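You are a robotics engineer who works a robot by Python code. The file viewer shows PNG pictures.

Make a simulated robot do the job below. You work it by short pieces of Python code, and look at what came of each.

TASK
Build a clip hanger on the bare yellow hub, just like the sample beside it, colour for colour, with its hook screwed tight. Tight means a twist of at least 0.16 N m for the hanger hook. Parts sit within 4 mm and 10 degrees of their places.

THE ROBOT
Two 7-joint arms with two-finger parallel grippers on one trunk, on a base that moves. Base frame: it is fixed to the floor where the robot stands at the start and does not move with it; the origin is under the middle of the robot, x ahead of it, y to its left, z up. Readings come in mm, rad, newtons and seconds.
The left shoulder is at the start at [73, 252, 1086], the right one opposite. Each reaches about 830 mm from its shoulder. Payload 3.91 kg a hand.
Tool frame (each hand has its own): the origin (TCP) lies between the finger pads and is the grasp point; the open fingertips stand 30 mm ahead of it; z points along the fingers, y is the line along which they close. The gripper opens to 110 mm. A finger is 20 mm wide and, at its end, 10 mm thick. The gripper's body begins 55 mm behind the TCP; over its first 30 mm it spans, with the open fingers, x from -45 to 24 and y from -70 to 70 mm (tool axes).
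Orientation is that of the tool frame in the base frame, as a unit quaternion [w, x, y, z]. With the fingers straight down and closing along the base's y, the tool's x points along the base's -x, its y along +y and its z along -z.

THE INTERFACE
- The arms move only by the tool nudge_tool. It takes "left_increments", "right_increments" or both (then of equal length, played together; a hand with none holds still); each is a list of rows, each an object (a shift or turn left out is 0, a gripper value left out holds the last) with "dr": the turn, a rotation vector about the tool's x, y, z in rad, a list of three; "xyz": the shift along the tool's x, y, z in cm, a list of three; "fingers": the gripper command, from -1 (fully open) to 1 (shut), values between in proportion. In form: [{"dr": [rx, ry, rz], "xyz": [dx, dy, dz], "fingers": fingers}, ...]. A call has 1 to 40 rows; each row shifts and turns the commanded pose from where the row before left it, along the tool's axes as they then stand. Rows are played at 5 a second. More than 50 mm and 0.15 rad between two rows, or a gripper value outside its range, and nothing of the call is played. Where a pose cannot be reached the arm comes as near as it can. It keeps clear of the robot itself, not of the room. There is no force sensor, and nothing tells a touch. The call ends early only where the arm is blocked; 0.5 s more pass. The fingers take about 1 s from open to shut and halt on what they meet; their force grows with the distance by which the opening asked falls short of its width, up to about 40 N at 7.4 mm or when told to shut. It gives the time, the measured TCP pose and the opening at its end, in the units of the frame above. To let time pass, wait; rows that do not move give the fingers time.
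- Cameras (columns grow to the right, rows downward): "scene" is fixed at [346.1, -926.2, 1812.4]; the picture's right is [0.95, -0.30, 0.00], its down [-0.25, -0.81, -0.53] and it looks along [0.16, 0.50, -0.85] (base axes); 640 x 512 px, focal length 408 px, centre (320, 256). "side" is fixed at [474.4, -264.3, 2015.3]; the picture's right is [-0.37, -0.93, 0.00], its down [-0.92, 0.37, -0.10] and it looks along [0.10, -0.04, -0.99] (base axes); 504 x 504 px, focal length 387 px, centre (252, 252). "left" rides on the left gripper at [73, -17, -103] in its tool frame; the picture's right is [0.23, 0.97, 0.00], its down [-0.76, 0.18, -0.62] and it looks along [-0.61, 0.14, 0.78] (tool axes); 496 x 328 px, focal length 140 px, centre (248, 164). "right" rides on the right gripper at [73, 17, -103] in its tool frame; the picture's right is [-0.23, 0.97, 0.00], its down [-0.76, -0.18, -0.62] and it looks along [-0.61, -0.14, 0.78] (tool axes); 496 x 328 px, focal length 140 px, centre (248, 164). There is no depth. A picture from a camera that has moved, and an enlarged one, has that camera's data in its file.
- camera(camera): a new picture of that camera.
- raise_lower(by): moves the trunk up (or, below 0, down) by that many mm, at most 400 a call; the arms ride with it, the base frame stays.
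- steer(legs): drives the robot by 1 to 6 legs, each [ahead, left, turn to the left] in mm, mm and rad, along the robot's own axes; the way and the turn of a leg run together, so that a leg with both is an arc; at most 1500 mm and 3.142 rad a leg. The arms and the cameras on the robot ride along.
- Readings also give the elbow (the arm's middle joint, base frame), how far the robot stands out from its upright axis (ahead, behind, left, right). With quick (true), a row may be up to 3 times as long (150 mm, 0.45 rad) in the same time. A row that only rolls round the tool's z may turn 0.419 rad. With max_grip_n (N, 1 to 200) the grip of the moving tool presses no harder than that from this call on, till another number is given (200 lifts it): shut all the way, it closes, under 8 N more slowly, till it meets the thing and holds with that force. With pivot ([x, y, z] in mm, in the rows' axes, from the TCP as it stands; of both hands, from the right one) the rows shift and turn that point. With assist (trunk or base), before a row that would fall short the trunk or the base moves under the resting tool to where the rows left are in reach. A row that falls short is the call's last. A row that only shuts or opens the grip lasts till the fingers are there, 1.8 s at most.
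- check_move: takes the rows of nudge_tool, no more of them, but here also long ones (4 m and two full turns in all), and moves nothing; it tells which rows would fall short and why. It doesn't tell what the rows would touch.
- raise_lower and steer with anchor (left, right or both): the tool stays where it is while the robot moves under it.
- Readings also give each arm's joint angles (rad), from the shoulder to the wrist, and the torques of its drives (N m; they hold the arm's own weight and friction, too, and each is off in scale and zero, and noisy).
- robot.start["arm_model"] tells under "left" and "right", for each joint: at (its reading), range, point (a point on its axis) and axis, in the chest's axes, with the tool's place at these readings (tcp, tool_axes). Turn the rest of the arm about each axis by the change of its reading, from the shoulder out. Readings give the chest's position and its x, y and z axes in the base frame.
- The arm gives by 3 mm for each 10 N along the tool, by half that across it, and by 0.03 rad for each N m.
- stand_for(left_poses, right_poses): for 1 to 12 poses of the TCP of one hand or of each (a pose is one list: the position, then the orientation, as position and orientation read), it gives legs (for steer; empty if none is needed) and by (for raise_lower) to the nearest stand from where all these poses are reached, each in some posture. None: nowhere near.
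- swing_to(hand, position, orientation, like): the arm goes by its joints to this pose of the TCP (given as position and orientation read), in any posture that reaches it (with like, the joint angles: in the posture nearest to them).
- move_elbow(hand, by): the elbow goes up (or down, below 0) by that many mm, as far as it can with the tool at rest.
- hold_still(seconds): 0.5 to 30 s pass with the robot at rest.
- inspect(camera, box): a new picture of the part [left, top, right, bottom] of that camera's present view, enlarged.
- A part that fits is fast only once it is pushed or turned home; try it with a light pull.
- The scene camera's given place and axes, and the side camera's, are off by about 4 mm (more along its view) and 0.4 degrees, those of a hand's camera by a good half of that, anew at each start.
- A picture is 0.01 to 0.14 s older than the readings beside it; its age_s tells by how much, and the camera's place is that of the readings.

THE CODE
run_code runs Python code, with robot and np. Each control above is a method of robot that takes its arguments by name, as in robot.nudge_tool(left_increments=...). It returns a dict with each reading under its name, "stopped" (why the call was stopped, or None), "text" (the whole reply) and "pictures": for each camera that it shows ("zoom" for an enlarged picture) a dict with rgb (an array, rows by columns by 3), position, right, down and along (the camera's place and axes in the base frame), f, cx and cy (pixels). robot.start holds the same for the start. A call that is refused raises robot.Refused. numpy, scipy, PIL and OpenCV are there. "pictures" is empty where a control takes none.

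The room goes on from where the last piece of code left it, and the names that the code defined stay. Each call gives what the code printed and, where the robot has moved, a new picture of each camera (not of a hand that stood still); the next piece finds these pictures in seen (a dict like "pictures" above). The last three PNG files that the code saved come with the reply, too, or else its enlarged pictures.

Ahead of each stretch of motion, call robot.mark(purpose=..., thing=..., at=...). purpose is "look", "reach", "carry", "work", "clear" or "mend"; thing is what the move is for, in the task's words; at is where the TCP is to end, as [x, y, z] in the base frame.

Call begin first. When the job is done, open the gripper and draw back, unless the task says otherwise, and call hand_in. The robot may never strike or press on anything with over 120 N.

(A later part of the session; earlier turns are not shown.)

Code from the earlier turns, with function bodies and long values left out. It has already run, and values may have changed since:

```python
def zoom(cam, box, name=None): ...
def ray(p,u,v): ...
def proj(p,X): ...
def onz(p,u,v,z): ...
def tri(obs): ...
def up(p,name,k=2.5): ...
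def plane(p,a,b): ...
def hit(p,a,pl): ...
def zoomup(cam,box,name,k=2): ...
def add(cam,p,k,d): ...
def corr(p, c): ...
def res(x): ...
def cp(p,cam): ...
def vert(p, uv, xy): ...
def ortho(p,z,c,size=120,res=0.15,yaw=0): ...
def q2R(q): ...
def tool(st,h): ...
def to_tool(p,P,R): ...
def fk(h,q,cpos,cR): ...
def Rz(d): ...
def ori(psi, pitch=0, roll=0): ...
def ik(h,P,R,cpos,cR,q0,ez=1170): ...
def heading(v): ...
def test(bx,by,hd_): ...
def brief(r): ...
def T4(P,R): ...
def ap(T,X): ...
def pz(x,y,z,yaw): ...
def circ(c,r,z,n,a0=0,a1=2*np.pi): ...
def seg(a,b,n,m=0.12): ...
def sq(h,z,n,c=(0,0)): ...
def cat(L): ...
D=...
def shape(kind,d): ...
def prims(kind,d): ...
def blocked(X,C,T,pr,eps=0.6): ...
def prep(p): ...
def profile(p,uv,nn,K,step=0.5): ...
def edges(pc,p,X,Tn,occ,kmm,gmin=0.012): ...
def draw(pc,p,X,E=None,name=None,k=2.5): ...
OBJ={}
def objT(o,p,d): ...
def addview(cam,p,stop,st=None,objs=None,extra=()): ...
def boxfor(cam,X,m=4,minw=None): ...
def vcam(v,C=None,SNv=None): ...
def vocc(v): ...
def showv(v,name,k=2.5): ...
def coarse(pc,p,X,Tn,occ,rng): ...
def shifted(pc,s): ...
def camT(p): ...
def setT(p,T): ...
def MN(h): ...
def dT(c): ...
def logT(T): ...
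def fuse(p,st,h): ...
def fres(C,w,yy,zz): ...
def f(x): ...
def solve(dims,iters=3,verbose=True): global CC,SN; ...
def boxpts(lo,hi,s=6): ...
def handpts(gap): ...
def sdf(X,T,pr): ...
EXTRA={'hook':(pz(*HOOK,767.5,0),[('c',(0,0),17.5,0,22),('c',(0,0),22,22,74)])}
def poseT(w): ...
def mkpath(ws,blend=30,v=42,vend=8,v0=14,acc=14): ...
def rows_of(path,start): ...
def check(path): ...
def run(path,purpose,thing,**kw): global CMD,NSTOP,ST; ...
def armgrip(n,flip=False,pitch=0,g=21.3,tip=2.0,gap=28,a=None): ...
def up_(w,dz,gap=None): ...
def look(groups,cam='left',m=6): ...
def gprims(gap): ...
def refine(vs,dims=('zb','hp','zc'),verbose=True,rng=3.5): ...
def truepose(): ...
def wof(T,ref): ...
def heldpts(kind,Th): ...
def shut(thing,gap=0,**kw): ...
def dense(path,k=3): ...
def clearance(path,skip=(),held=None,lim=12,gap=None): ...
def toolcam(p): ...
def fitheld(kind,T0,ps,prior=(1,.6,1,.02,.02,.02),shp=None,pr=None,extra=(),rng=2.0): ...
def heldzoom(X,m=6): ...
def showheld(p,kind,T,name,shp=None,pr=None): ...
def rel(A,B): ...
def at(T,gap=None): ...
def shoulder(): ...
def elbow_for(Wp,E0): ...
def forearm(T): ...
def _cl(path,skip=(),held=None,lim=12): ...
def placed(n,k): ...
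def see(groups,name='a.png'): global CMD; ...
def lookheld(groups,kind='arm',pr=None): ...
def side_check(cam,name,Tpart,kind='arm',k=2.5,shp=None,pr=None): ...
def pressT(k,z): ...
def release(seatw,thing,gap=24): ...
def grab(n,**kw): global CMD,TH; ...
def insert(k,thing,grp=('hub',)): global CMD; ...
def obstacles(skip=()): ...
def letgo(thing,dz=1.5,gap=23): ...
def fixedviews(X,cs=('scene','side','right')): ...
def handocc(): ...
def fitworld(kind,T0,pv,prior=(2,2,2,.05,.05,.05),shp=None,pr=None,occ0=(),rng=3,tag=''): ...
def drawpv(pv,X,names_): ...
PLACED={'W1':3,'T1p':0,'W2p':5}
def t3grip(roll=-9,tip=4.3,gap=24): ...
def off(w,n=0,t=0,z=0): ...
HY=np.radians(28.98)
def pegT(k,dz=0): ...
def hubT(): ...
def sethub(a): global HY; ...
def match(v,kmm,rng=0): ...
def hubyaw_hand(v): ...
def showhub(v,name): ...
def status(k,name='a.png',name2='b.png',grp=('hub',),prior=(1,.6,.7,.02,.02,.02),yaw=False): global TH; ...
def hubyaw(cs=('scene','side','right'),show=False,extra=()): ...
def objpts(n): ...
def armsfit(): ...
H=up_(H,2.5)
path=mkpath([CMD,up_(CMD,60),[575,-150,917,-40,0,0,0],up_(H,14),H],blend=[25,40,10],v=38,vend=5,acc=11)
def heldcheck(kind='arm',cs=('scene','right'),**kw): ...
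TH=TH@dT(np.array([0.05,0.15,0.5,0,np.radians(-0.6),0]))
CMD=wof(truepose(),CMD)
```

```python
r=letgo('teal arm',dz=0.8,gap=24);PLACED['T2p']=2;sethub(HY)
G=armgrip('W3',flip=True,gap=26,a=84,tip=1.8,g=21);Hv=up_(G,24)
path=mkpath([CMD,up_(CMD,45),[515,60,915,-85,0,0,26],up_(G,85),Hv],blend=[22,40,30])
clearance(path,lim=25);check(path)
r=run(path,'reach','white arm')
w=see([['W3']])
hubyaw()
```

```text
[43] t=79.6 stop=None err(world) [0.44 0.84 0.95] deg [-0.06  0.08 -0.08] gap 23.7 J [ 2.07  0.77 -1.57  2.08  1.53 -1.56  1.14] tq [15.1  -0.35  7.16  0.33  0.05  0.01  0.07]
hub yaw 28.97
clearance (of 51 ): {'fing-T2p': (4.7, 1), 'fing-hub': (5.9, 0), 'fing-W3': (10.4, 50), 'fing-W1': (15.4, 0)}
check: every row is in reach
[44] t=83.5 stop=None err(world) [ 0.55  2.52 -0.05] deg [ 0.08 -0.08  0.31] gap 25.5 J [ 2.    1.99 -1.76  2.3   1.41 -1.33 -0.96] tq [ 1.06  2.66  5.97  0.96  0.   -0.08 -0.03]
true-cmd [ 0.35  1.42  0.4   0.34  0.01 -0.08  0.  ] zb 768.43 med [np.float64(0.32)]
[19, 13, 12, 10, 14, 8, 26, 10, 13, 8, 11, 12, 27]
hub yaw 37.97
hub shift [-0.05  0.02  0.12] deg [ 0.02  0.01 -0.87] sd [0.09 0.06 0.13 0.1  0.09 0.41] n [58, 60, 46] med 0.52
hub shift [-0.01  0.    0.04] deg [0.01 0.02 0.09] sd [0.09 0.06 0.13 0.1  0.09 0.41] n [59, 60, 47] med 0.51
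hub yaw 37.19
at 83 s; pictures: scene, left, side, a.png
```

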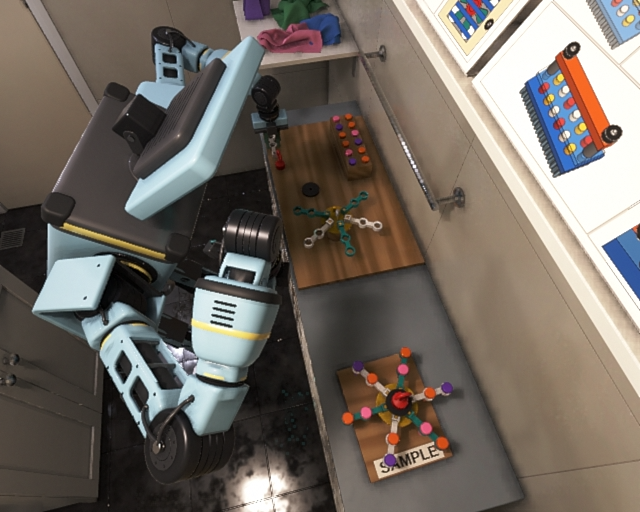

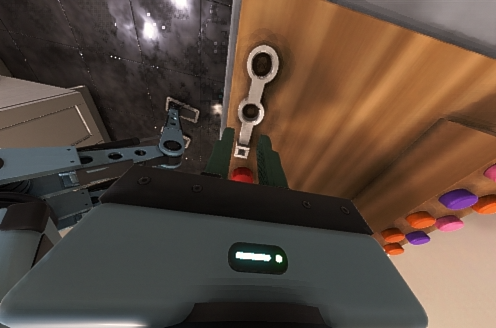

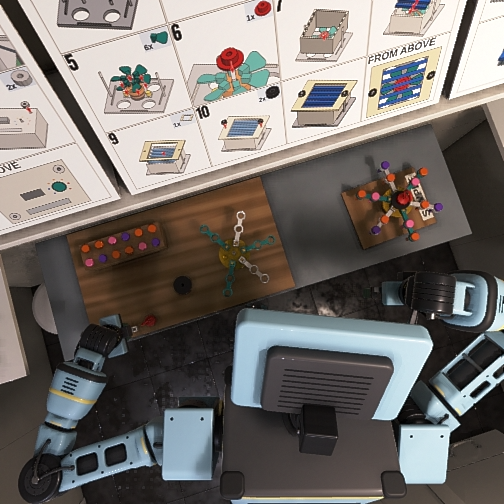

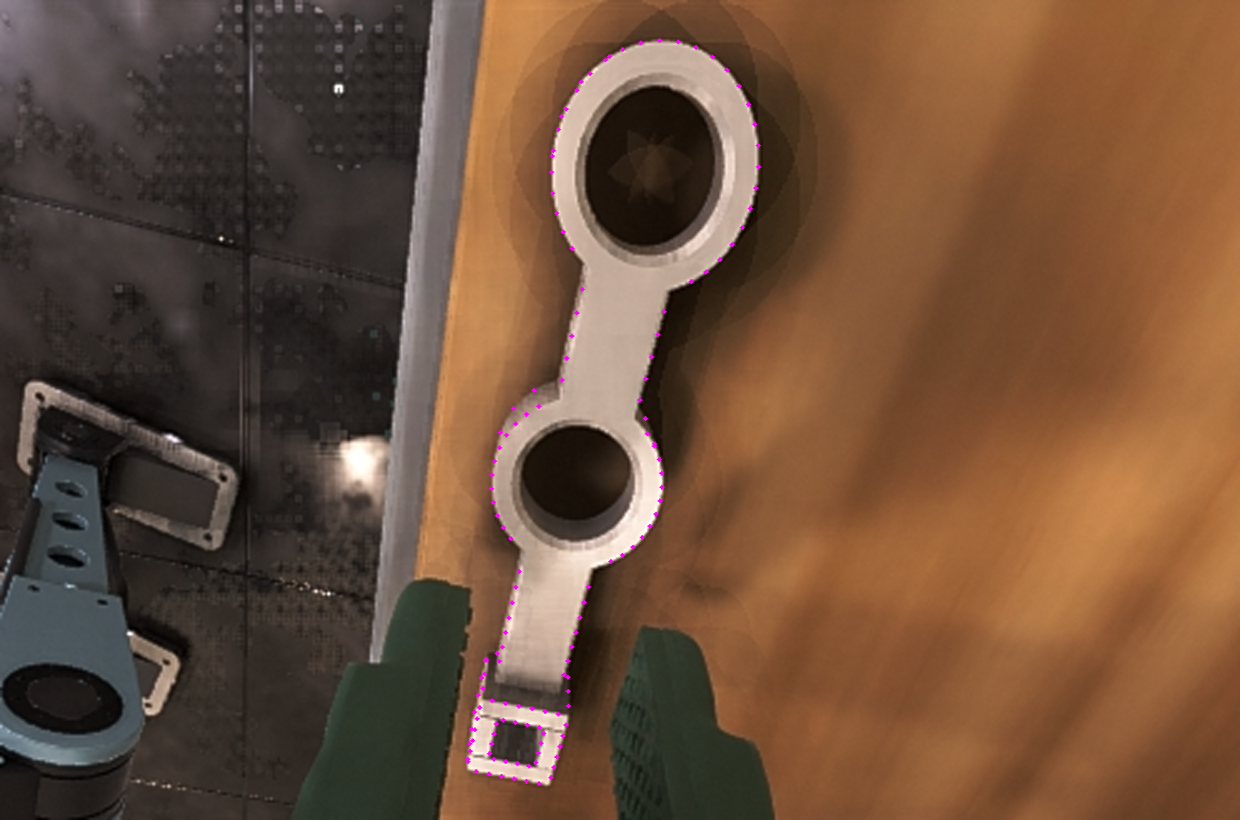

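```python
sethub(np.radians(28.97));armsfit()
pv=fixedviews(objpts('hub'));T=hubT()
for _ in range(2): T=fitworld('hub',T,pv,prior=(.3,.3,.3,.002,.002,.2),occ0=handocc()+list(EXTRA.values()),tag='hub',rng=0)
drawpv(pv,objpts('hub'),['a.png','b.png','c.png'])
```

```text
hub yaw 28.97
W1 shift [-0.56  0.45  0.12] deg [ 1.02  0.08 -0.  ] sd [0.07 0.08 0.12 0.29 0.11 0.05] n [145, 133, 145] med 0.38
T1p shift [-0.29 -0.15  0.08] deg [-1.38  0.11  0.03] sd [0.08 0.08 0.11 0.27 0.08 0.06] n [145, 135, 128] med 0.52
W2p shift [-0.35 -0.17  0.13] deg [ 0.45 -0.06 -0.05] sd [0.05 0.11 0.11 0.28 0.1  0.09] n [144, 137, 141] med 0.45
T3p shift [-0.55  0.35  0.12] deg [0.02 0.07 0.04] sd [0.06 0.1  0.11 0.32 0.12 0.07] n [148, 135, 145] med 0.48
T2p shift [-0.46 -0.24  0.12] deg [ 0.87  0.18 -0.16] sd [0.05 0.11 0.12 0.26 0.12 0.1 ] n [143, 134, 141] med 0.5
hub shift [0.02 0.03 0.1 ] deg [ 0.03  0.01 -0.29] sd [0.08 0.06 0.12 0.09 0.09 0.25] n [71, 67, 64] med 0.53
hub shift [-0.01 -0.    0.01] deg [ 0.02  0.   -0.  ] sd [0.08 0.06 0.12 0.09 0.09 0.25] n [71, 67, 64] med 0.55
at 83 s; pictures: a.png, b.png, c.png
```

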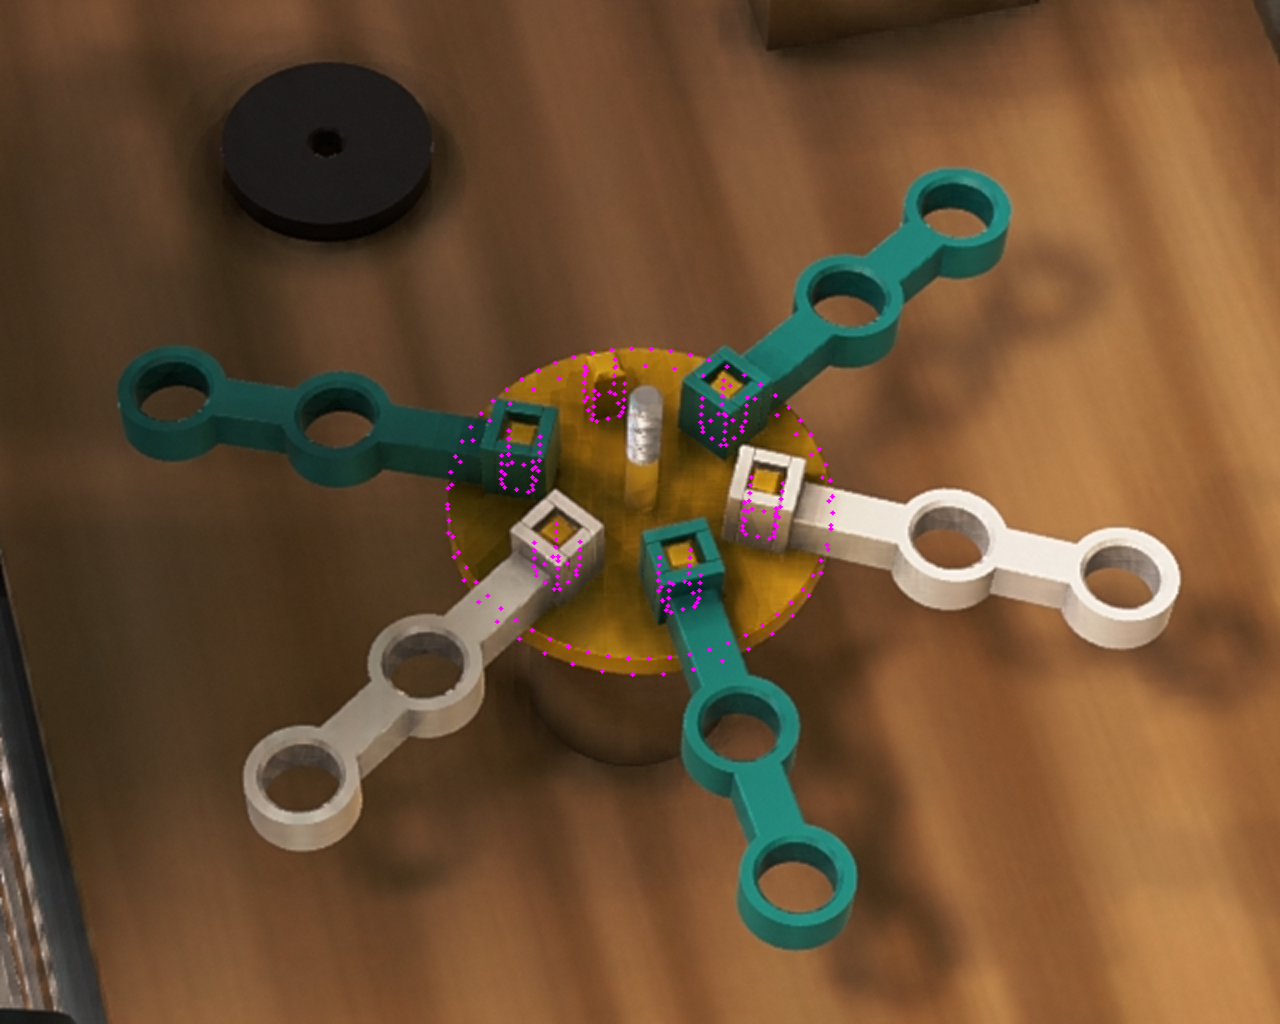

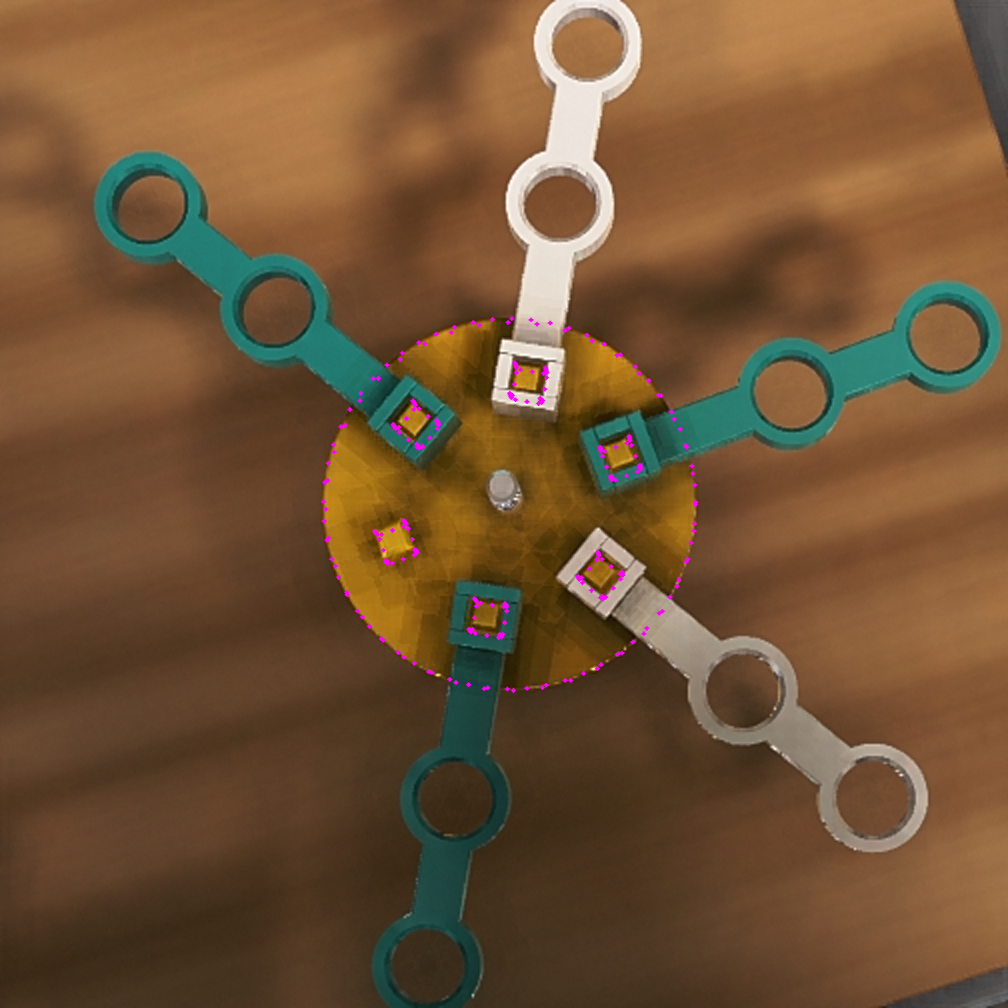

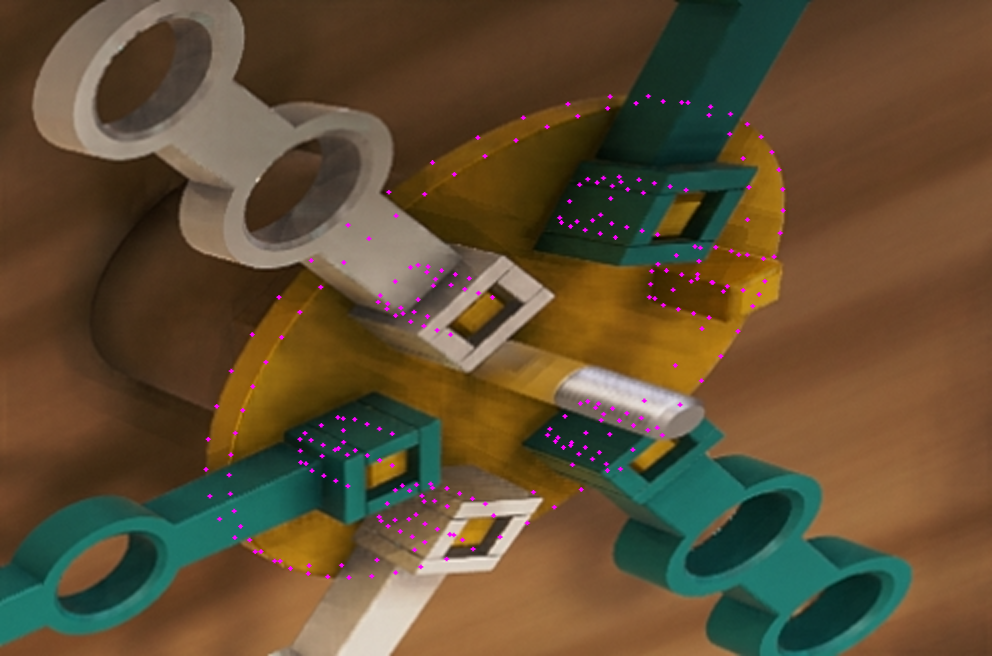

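```python
sethub(np.radians(28.8))
grab('W3',flip=True,g=21,a=84)
H=wof(pegT(1,23.5)@np.linalg.inv(TH),np.r_[0,0,0,-91,0,0,0]);print(H)
path=mkpath([CMD,up_(CMD,108),[590,-150,917,-92,0,0,0],up_(H,14),H],blend=[28,40,10],v=38,vend=5,acc=11)
clearance(path,held=heldpts('arm',TH),gap=12,lim=20)
```

```text
hub yaw 28.8
[45] t=84.6 stop=None err(world) [-0.23  0.55  0.67] deg [ 0.    0.   -0.17] gap 25.5 J [ 1.98  1.97 -1.82  2.29  1.36 -1.26 -0.95] tq [ 0.38  1.58  5.87  1.05 -0.01 -0.04  0.02]
[46] t=85.1 stop=None err(world) [-0.33  0.65  0.67] deg [ 0.    0.   -0.17] gap 10.6 J [ 1.98  1.97 -1.82  2.29  1.36 -1.26 -0.95] tq [ 1.1   2.08  5.66  0.98  0.07 -0.03 -0.02]
[ 604.4  -208.53  901.2   -91.2     0.      0.      0.  ]
clearance (of 48 ): {'held-board': (4.3, 0), 'fing-board': (6.1, 0), 'held-hub': (7.5, 47), 'held-T2p': (9.9, 47), 'held-T1p': (9.9, 47), 'fing-hub': (12.1, 47), 'body-hook': (18.9, 0)}
at 85 s; pictures: scene, left, side
```

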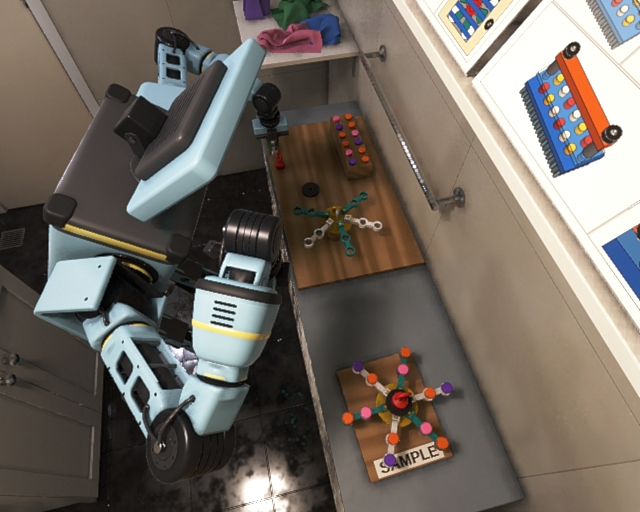

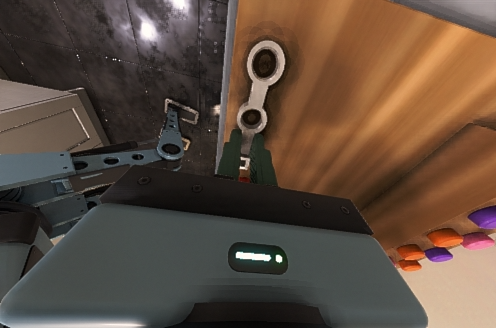

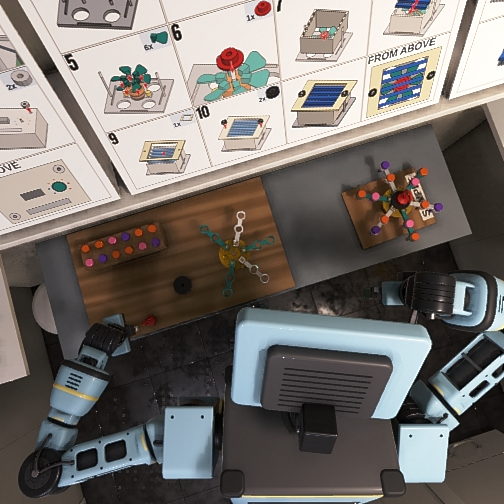

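```python
r=run(path,'carry','white arm')
vs=status(1,grp=('hub','washer2'),prior=(1,.6,.7,.01,.004,.02));side_check('right','c.png',truepose()@TH)
T=heldcheck();print(rel(pegT(1),T))
```

```text
[47] t=88.7 stop=None err(world) [-2.6  -1.87 -0.7 ] deg [ 0.16 -0.33 -0.26] gap 10.6 J [ 2.08  0.83 -1.52  1.98  1.56 -1.6  -0.07] tq [15.51  0.56  7.41  0.34 -0.01  0.02  0.09]
held shift [ 0.4  -0.   -1.04] deg [-0.12  0.12  0.04] sd [0.08 0.21 0.27 0.48 0.21 0.15] n 78 med 0.27
true-cmd [-2.43 -2.11 -0.76 -0.26 -0.16 -0.31  0.  ] zb 768.42 hub [ 603.34 -259.51] med [(18, np.float64(0.46)), None]
hub(hand) shift [ 0.01  0.01 -0.01] deg [-0.   -0.    0.09] sd [0.08 0.08 0.1  0.06 0.06 5.71] n [18] med 0.48
hub(hand) shift [ 0.01  0.   -0.01] deg [ 0. -0.  0.] sd [0.08 0.08 0.1  0.06 0.06 5.73] n [18] med 0.39
hub yaw by hand camera 28.89
socket in peg frame [-1.68  2.3  21.66 -0.43 -0.04 -0.22]
held by resting cameras shift [-0.14  0.12  0.83] deg [ 0.18 -0.12  0.05] sd [0.18 0.14 0.19 0.31 0.11 0.11] n [63, 103] med 0.45
[-1.82  2.43 22.49 -0.26 -0.16 -0.17]
at 89 s; pictures: scene, left, side, a.png, b.png, c.png
```

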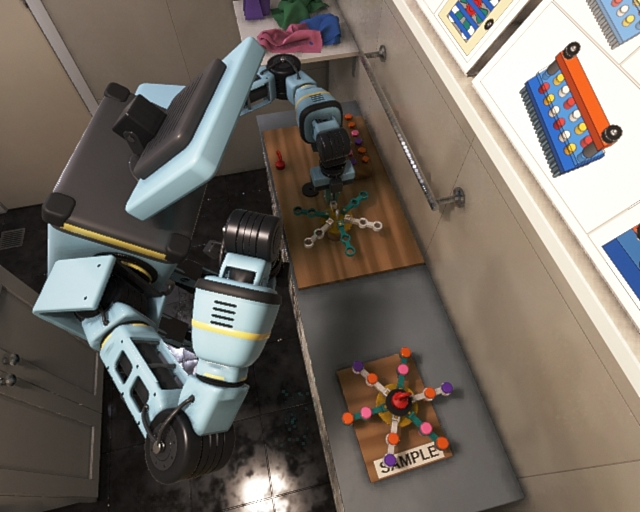

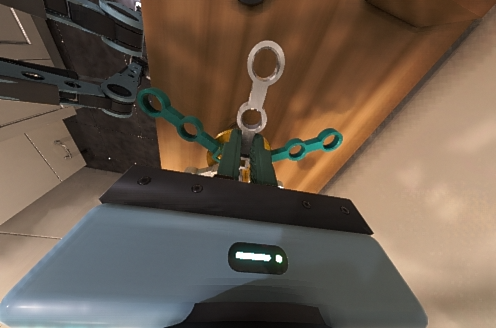

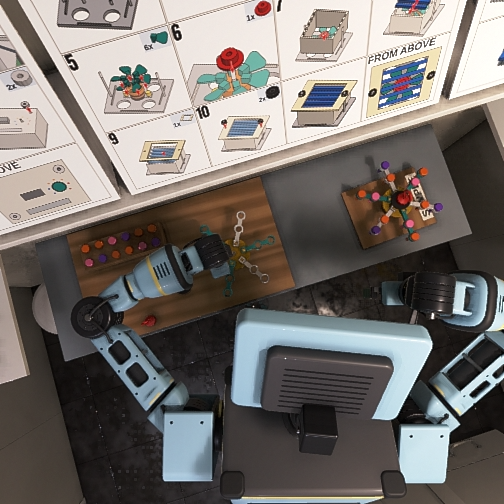

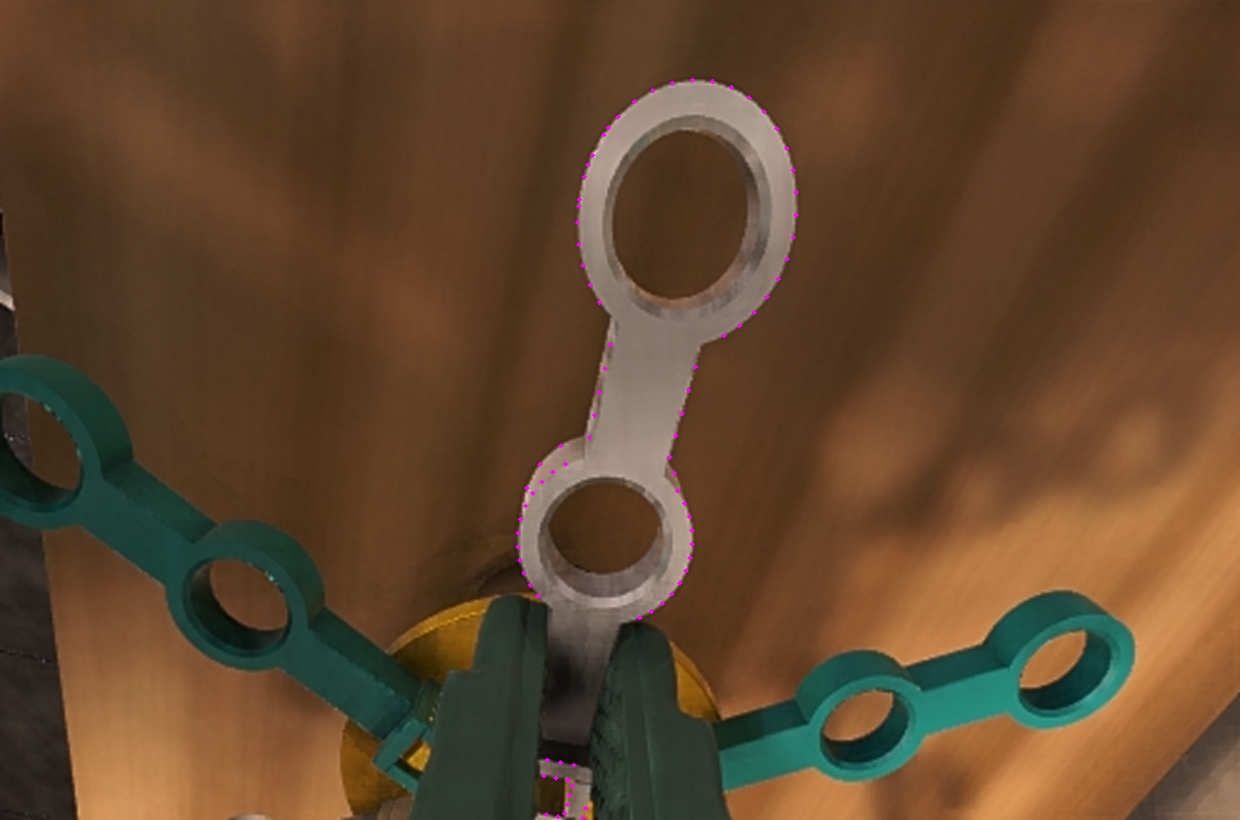

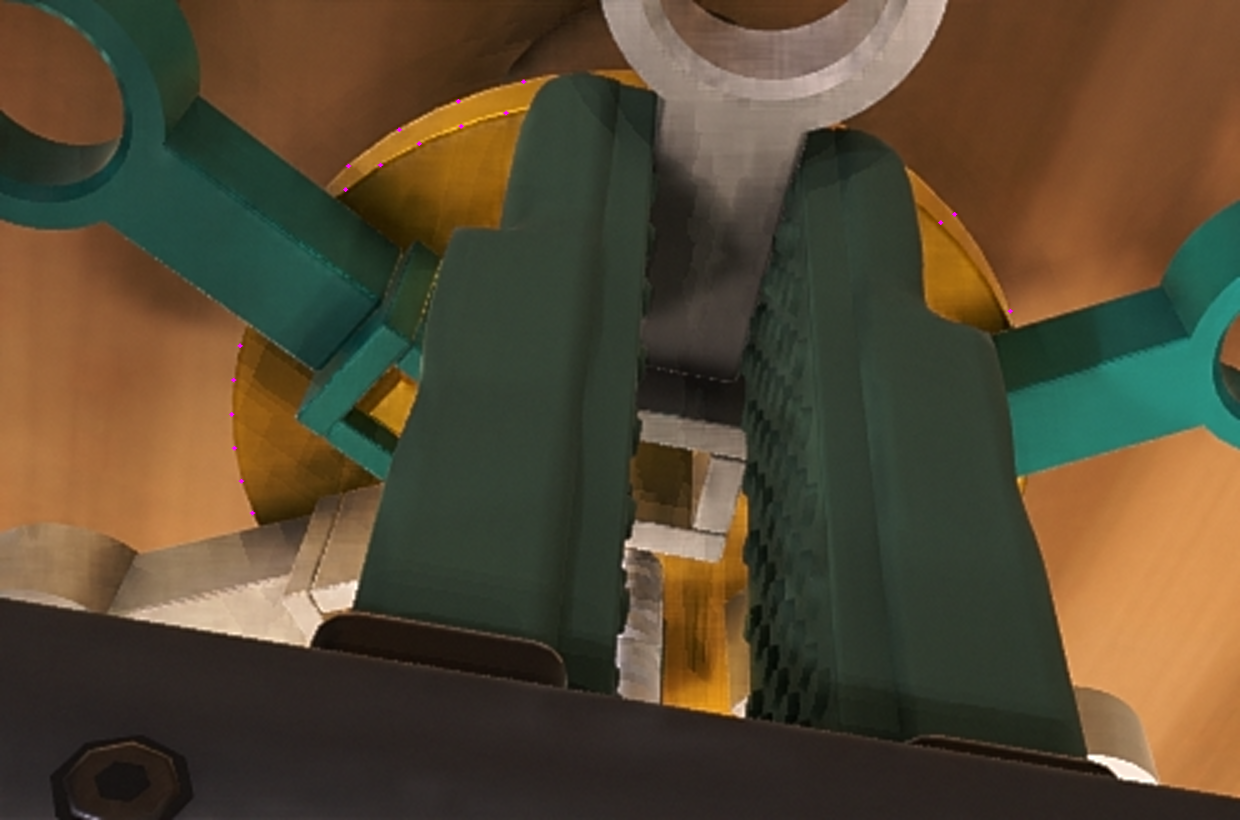

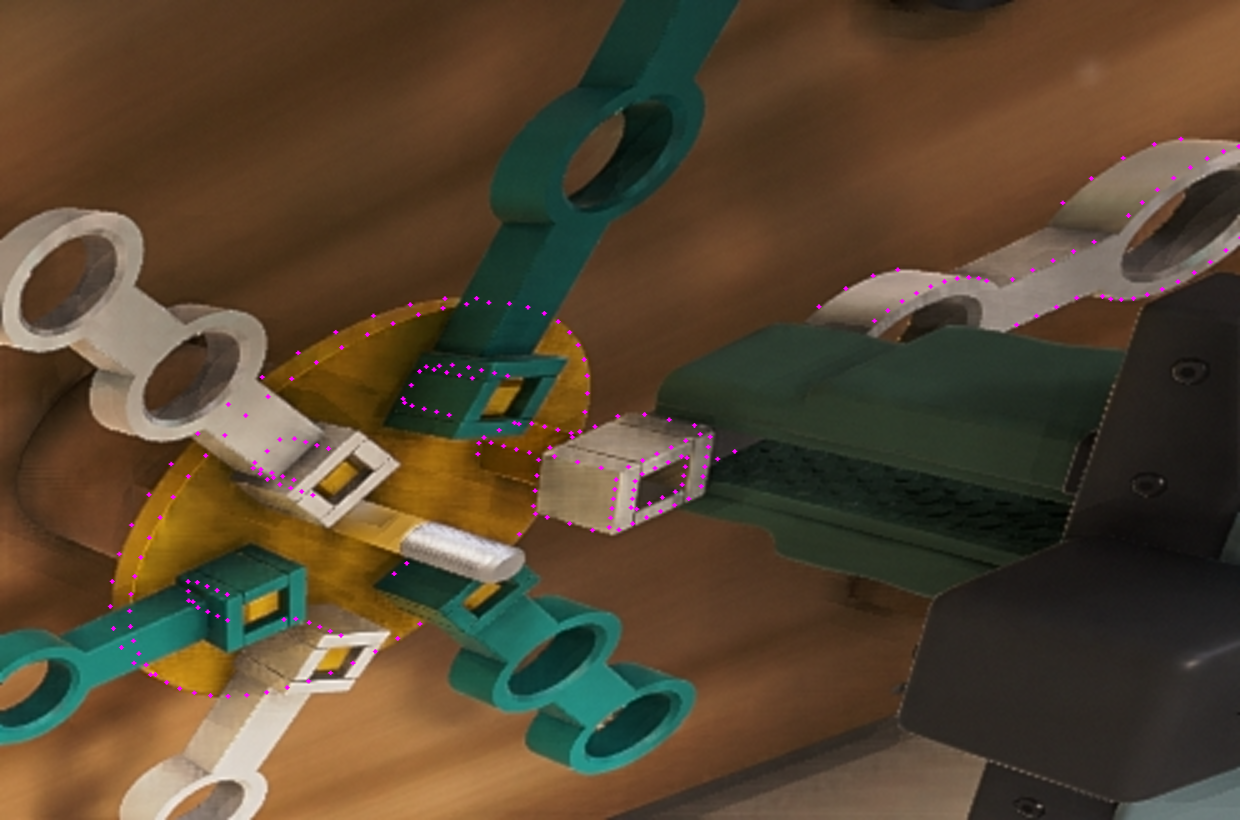

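```python
TH=TH@dT(np.array([-0.07,0.06,0.5,0,0,0]))
CMD=wof(truepose(),CMD)
r=run(np.array([at(pegT(1,z)) for z in(20,18.5,17.5,15,11,7,3.5,1,-0.7)]),'carry','white arm onto its peg')
vs=status(1,grp=('hub',),prior=(1,.6,.7,.01,.01,.02));side_check('right','c.png',truepose()@TH)
```

```text
[48] t=90.8 stop=None err(world) [-1.25  0.92  2.42] deg [-0.45  0.05 -0.06] gap 10.6 J [ 2.03  0.84 -1.54  1.98  1.52 -1.56 -0.09] tq [13.82  2.18  6.43  0.03 -0.09 -0.48  0.02]
held shift [ 0.02 -0.03 -0.48] deg [-0.05  0.17 -0.08] sd [0.08 0.2  0.33 0.48 0.37 0.14] n 80 med 0.22
true-cmd [-0.28  0.86  2.1  -0.14  0.48  0.02  0.  ] zb 768.42 hub [ 603.33 -259.51] med [(11, np.float64(0.39))]
hub(hand) shift [-0.01  0.01  0.  ] deg [ 0.  0. -0.] sd [0.09 0.08 0.1  0.06 0.06 5.73] n [11] med 0.26
hub(hand) shift [-0.  0.  0.] deg [ 0.  0. -0.] sd [0.09 0.08 0.1  0.06 0.06 5.73] n [11] med 0.38
hub yaw by hand camera 28.8
socket in peg frame [ 0.6   0.32  1.1  -0.04  0.64 -0.22]
at 91 s; pictures: scene, left, side, a.png, b.png, c.png
```

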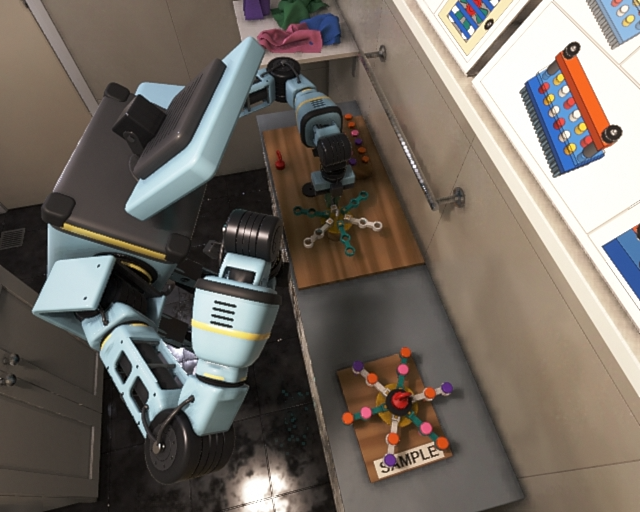

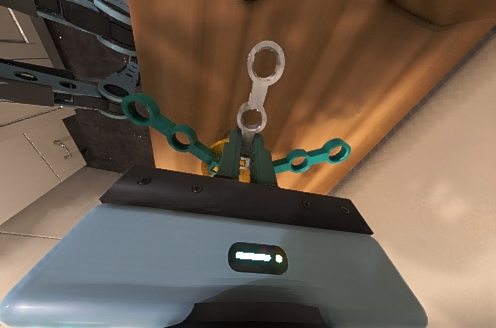

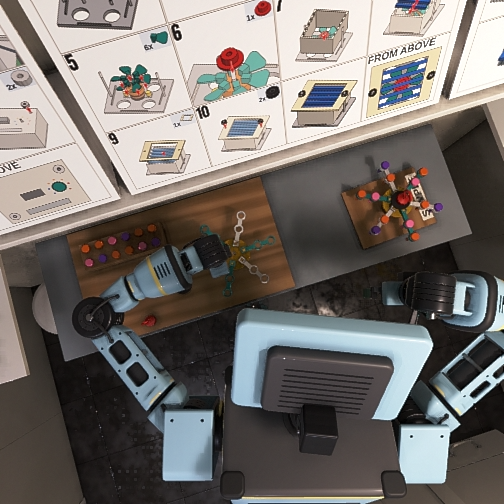

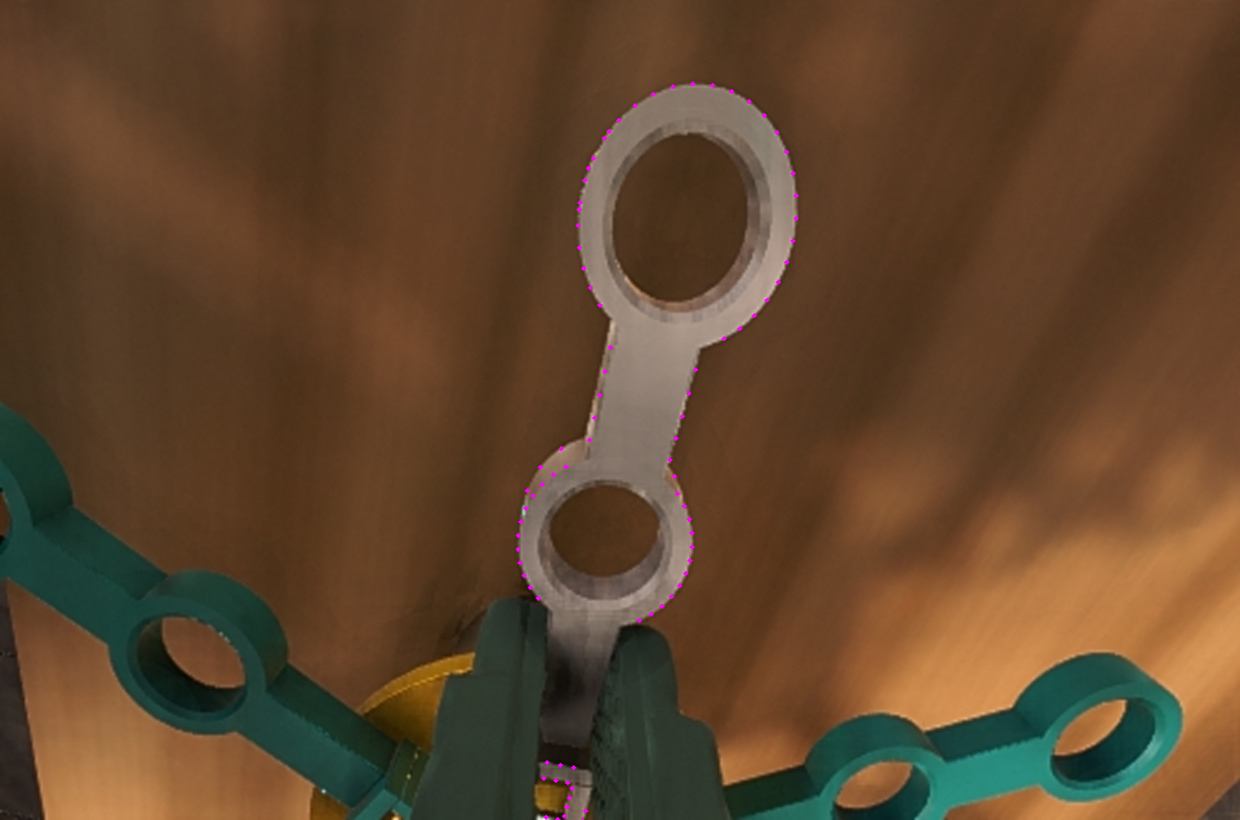

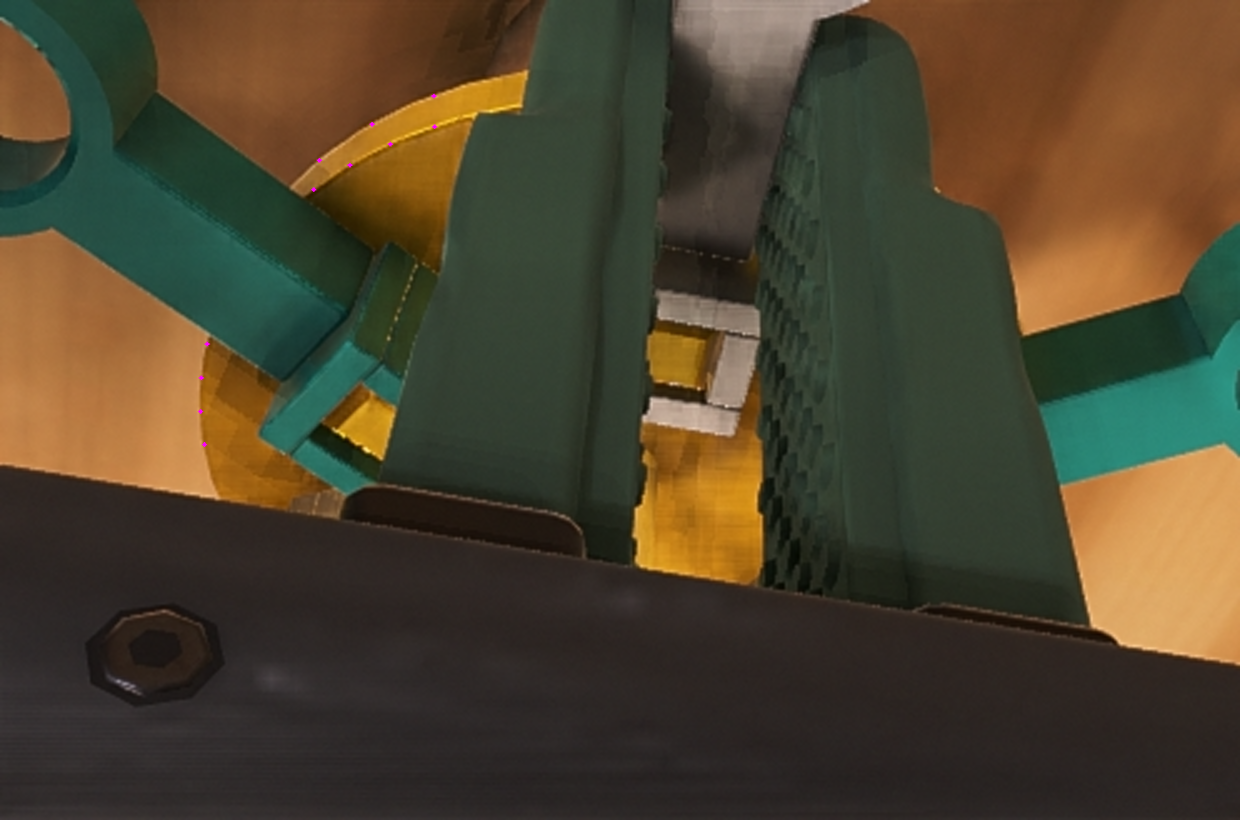

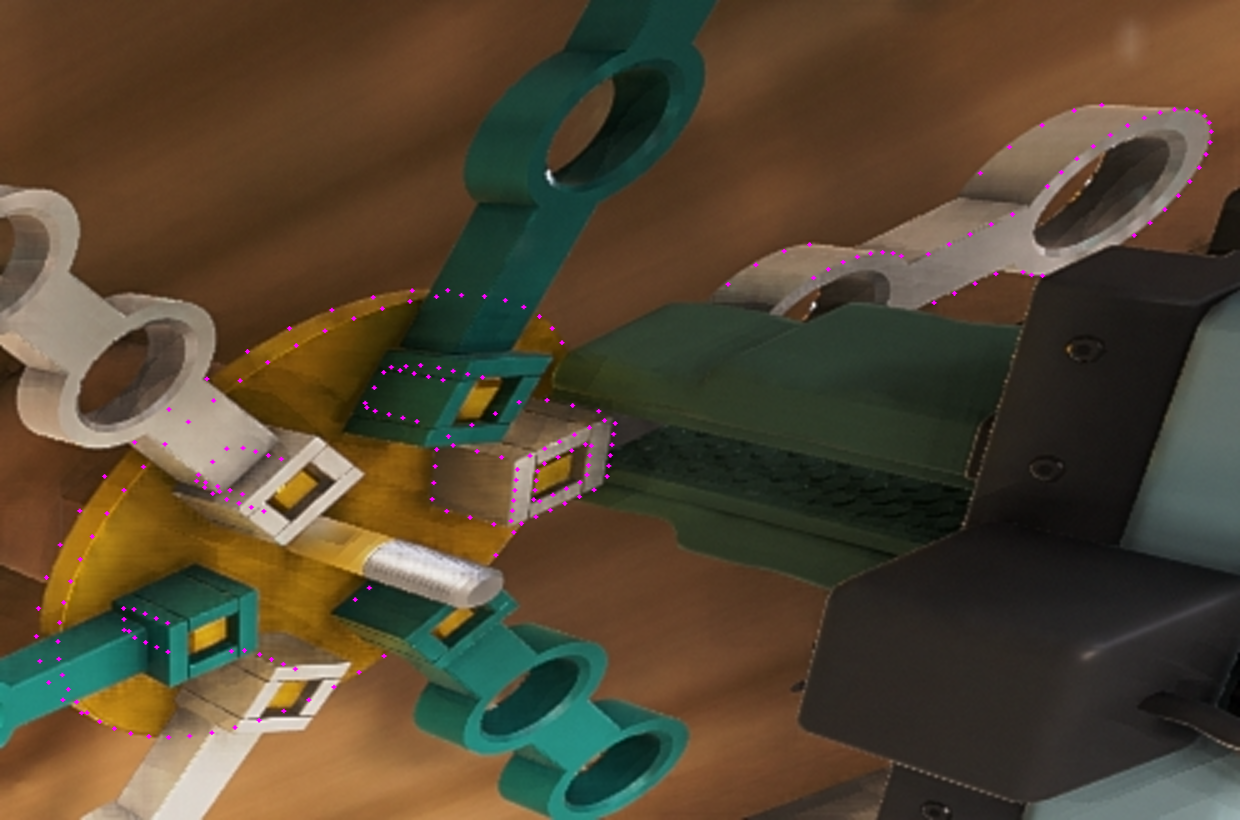

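```python
r=letgo('white arm',dz=1.3,gap=24);PLACED['W3p']=1;sethub(HY)
wp=OBJ['washer2']['p'];print(wp)
G=np.array([wp[0],wp[1],D['zb']+31.3,-88,0,0,72]);Hv=up_(G,26)
path=mkpath([CMD,up_(CMD,40),up_(G,105)+[3,-6,0,0,0,0,0],Hv],blend=[20,35])
clearance(path,lim=20)
r=run(path,'reach','black disc')
w=see([['washer2']])
armsfit()
```

```text
[49] t=91.7 stop=None err(world) [0.65 1.22 0.42] deg [ 0.13  0.61 -0.22] gap 23.7 J [ 2.04  0.83 -1.54  1.96  1.53 -1.57 -0.09] tq [16.2  -0.41  6.9   0.84  0.03 -0.13  0.05]
hub yaw 28.8
[579.28 -69.37  -0.08]
clearance (of 27 ): {'fing-W3p': (4.6, 2), 'fing-hub': (6.9, 0), 'fing-T1p': (15.6, 0), 'fing-T2p': (15.7, 0)}
[50] t=93.9 stop=None err(world) [-1.58  2.07  2.88] deg [-0.24  0.08 -0.22] gap 71.8 J [ 1.9   1.28 -1.57  2.21  1.41 -1.44 -0.23] tq [10.22  1.71  6.21  0.9  -0.01  0.03  0.06]
true-cmd [-1.21  2.17  1.84 -0.24  0.22  0.14  0.  ] zb 768.43 med [np.float64(0.2)]
W1 shift [-0.48  0.04  0.13] deg [ 0.96  0.03 -0.5 ] sd [0.07 0.08 0.12 0.29 0.11 0.05] n [145, 133, 145] med 0.37
T1p shift [-0.36 -0.17  0.13] deg [-1.03  0.06 -0.5 ] sd [0.08 0.08 0.11 0.27 0.08 0.06] n [145, 138, 126] med 0.4
W2p shift [-0.49 -0.38  0.15] deg [ 0.54 -0.11 -0.54] sd [0.05 0.11 0.1  0.28 0.1  0.08] n [145, 137, 139] med 0.43
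T3p shift [-0.63  0.01  0.19] deg [ 0.08  0.14 -0.44] sd [0.06 0.1  0.11 0.32 0.12 0.07] n [146, 134, 145] med 0.47
T2p shift [-0.31 -0.52  0.13] deg [ 0.7   0.09 -0.57] sd [0.05 0.11 0.12 0.27 0.12 0.1 ] n [138, 134, 141] med 0.53
W3p shift [-0.18 -0.09  0.14] deg [-0.17  0.05 -0.48] sd [0.07 0.09 0.09 0.27 0.06 0.06] n [140, 136, 139] med 0.41
at 94 s; pictures: scene, left, side, a.png
```

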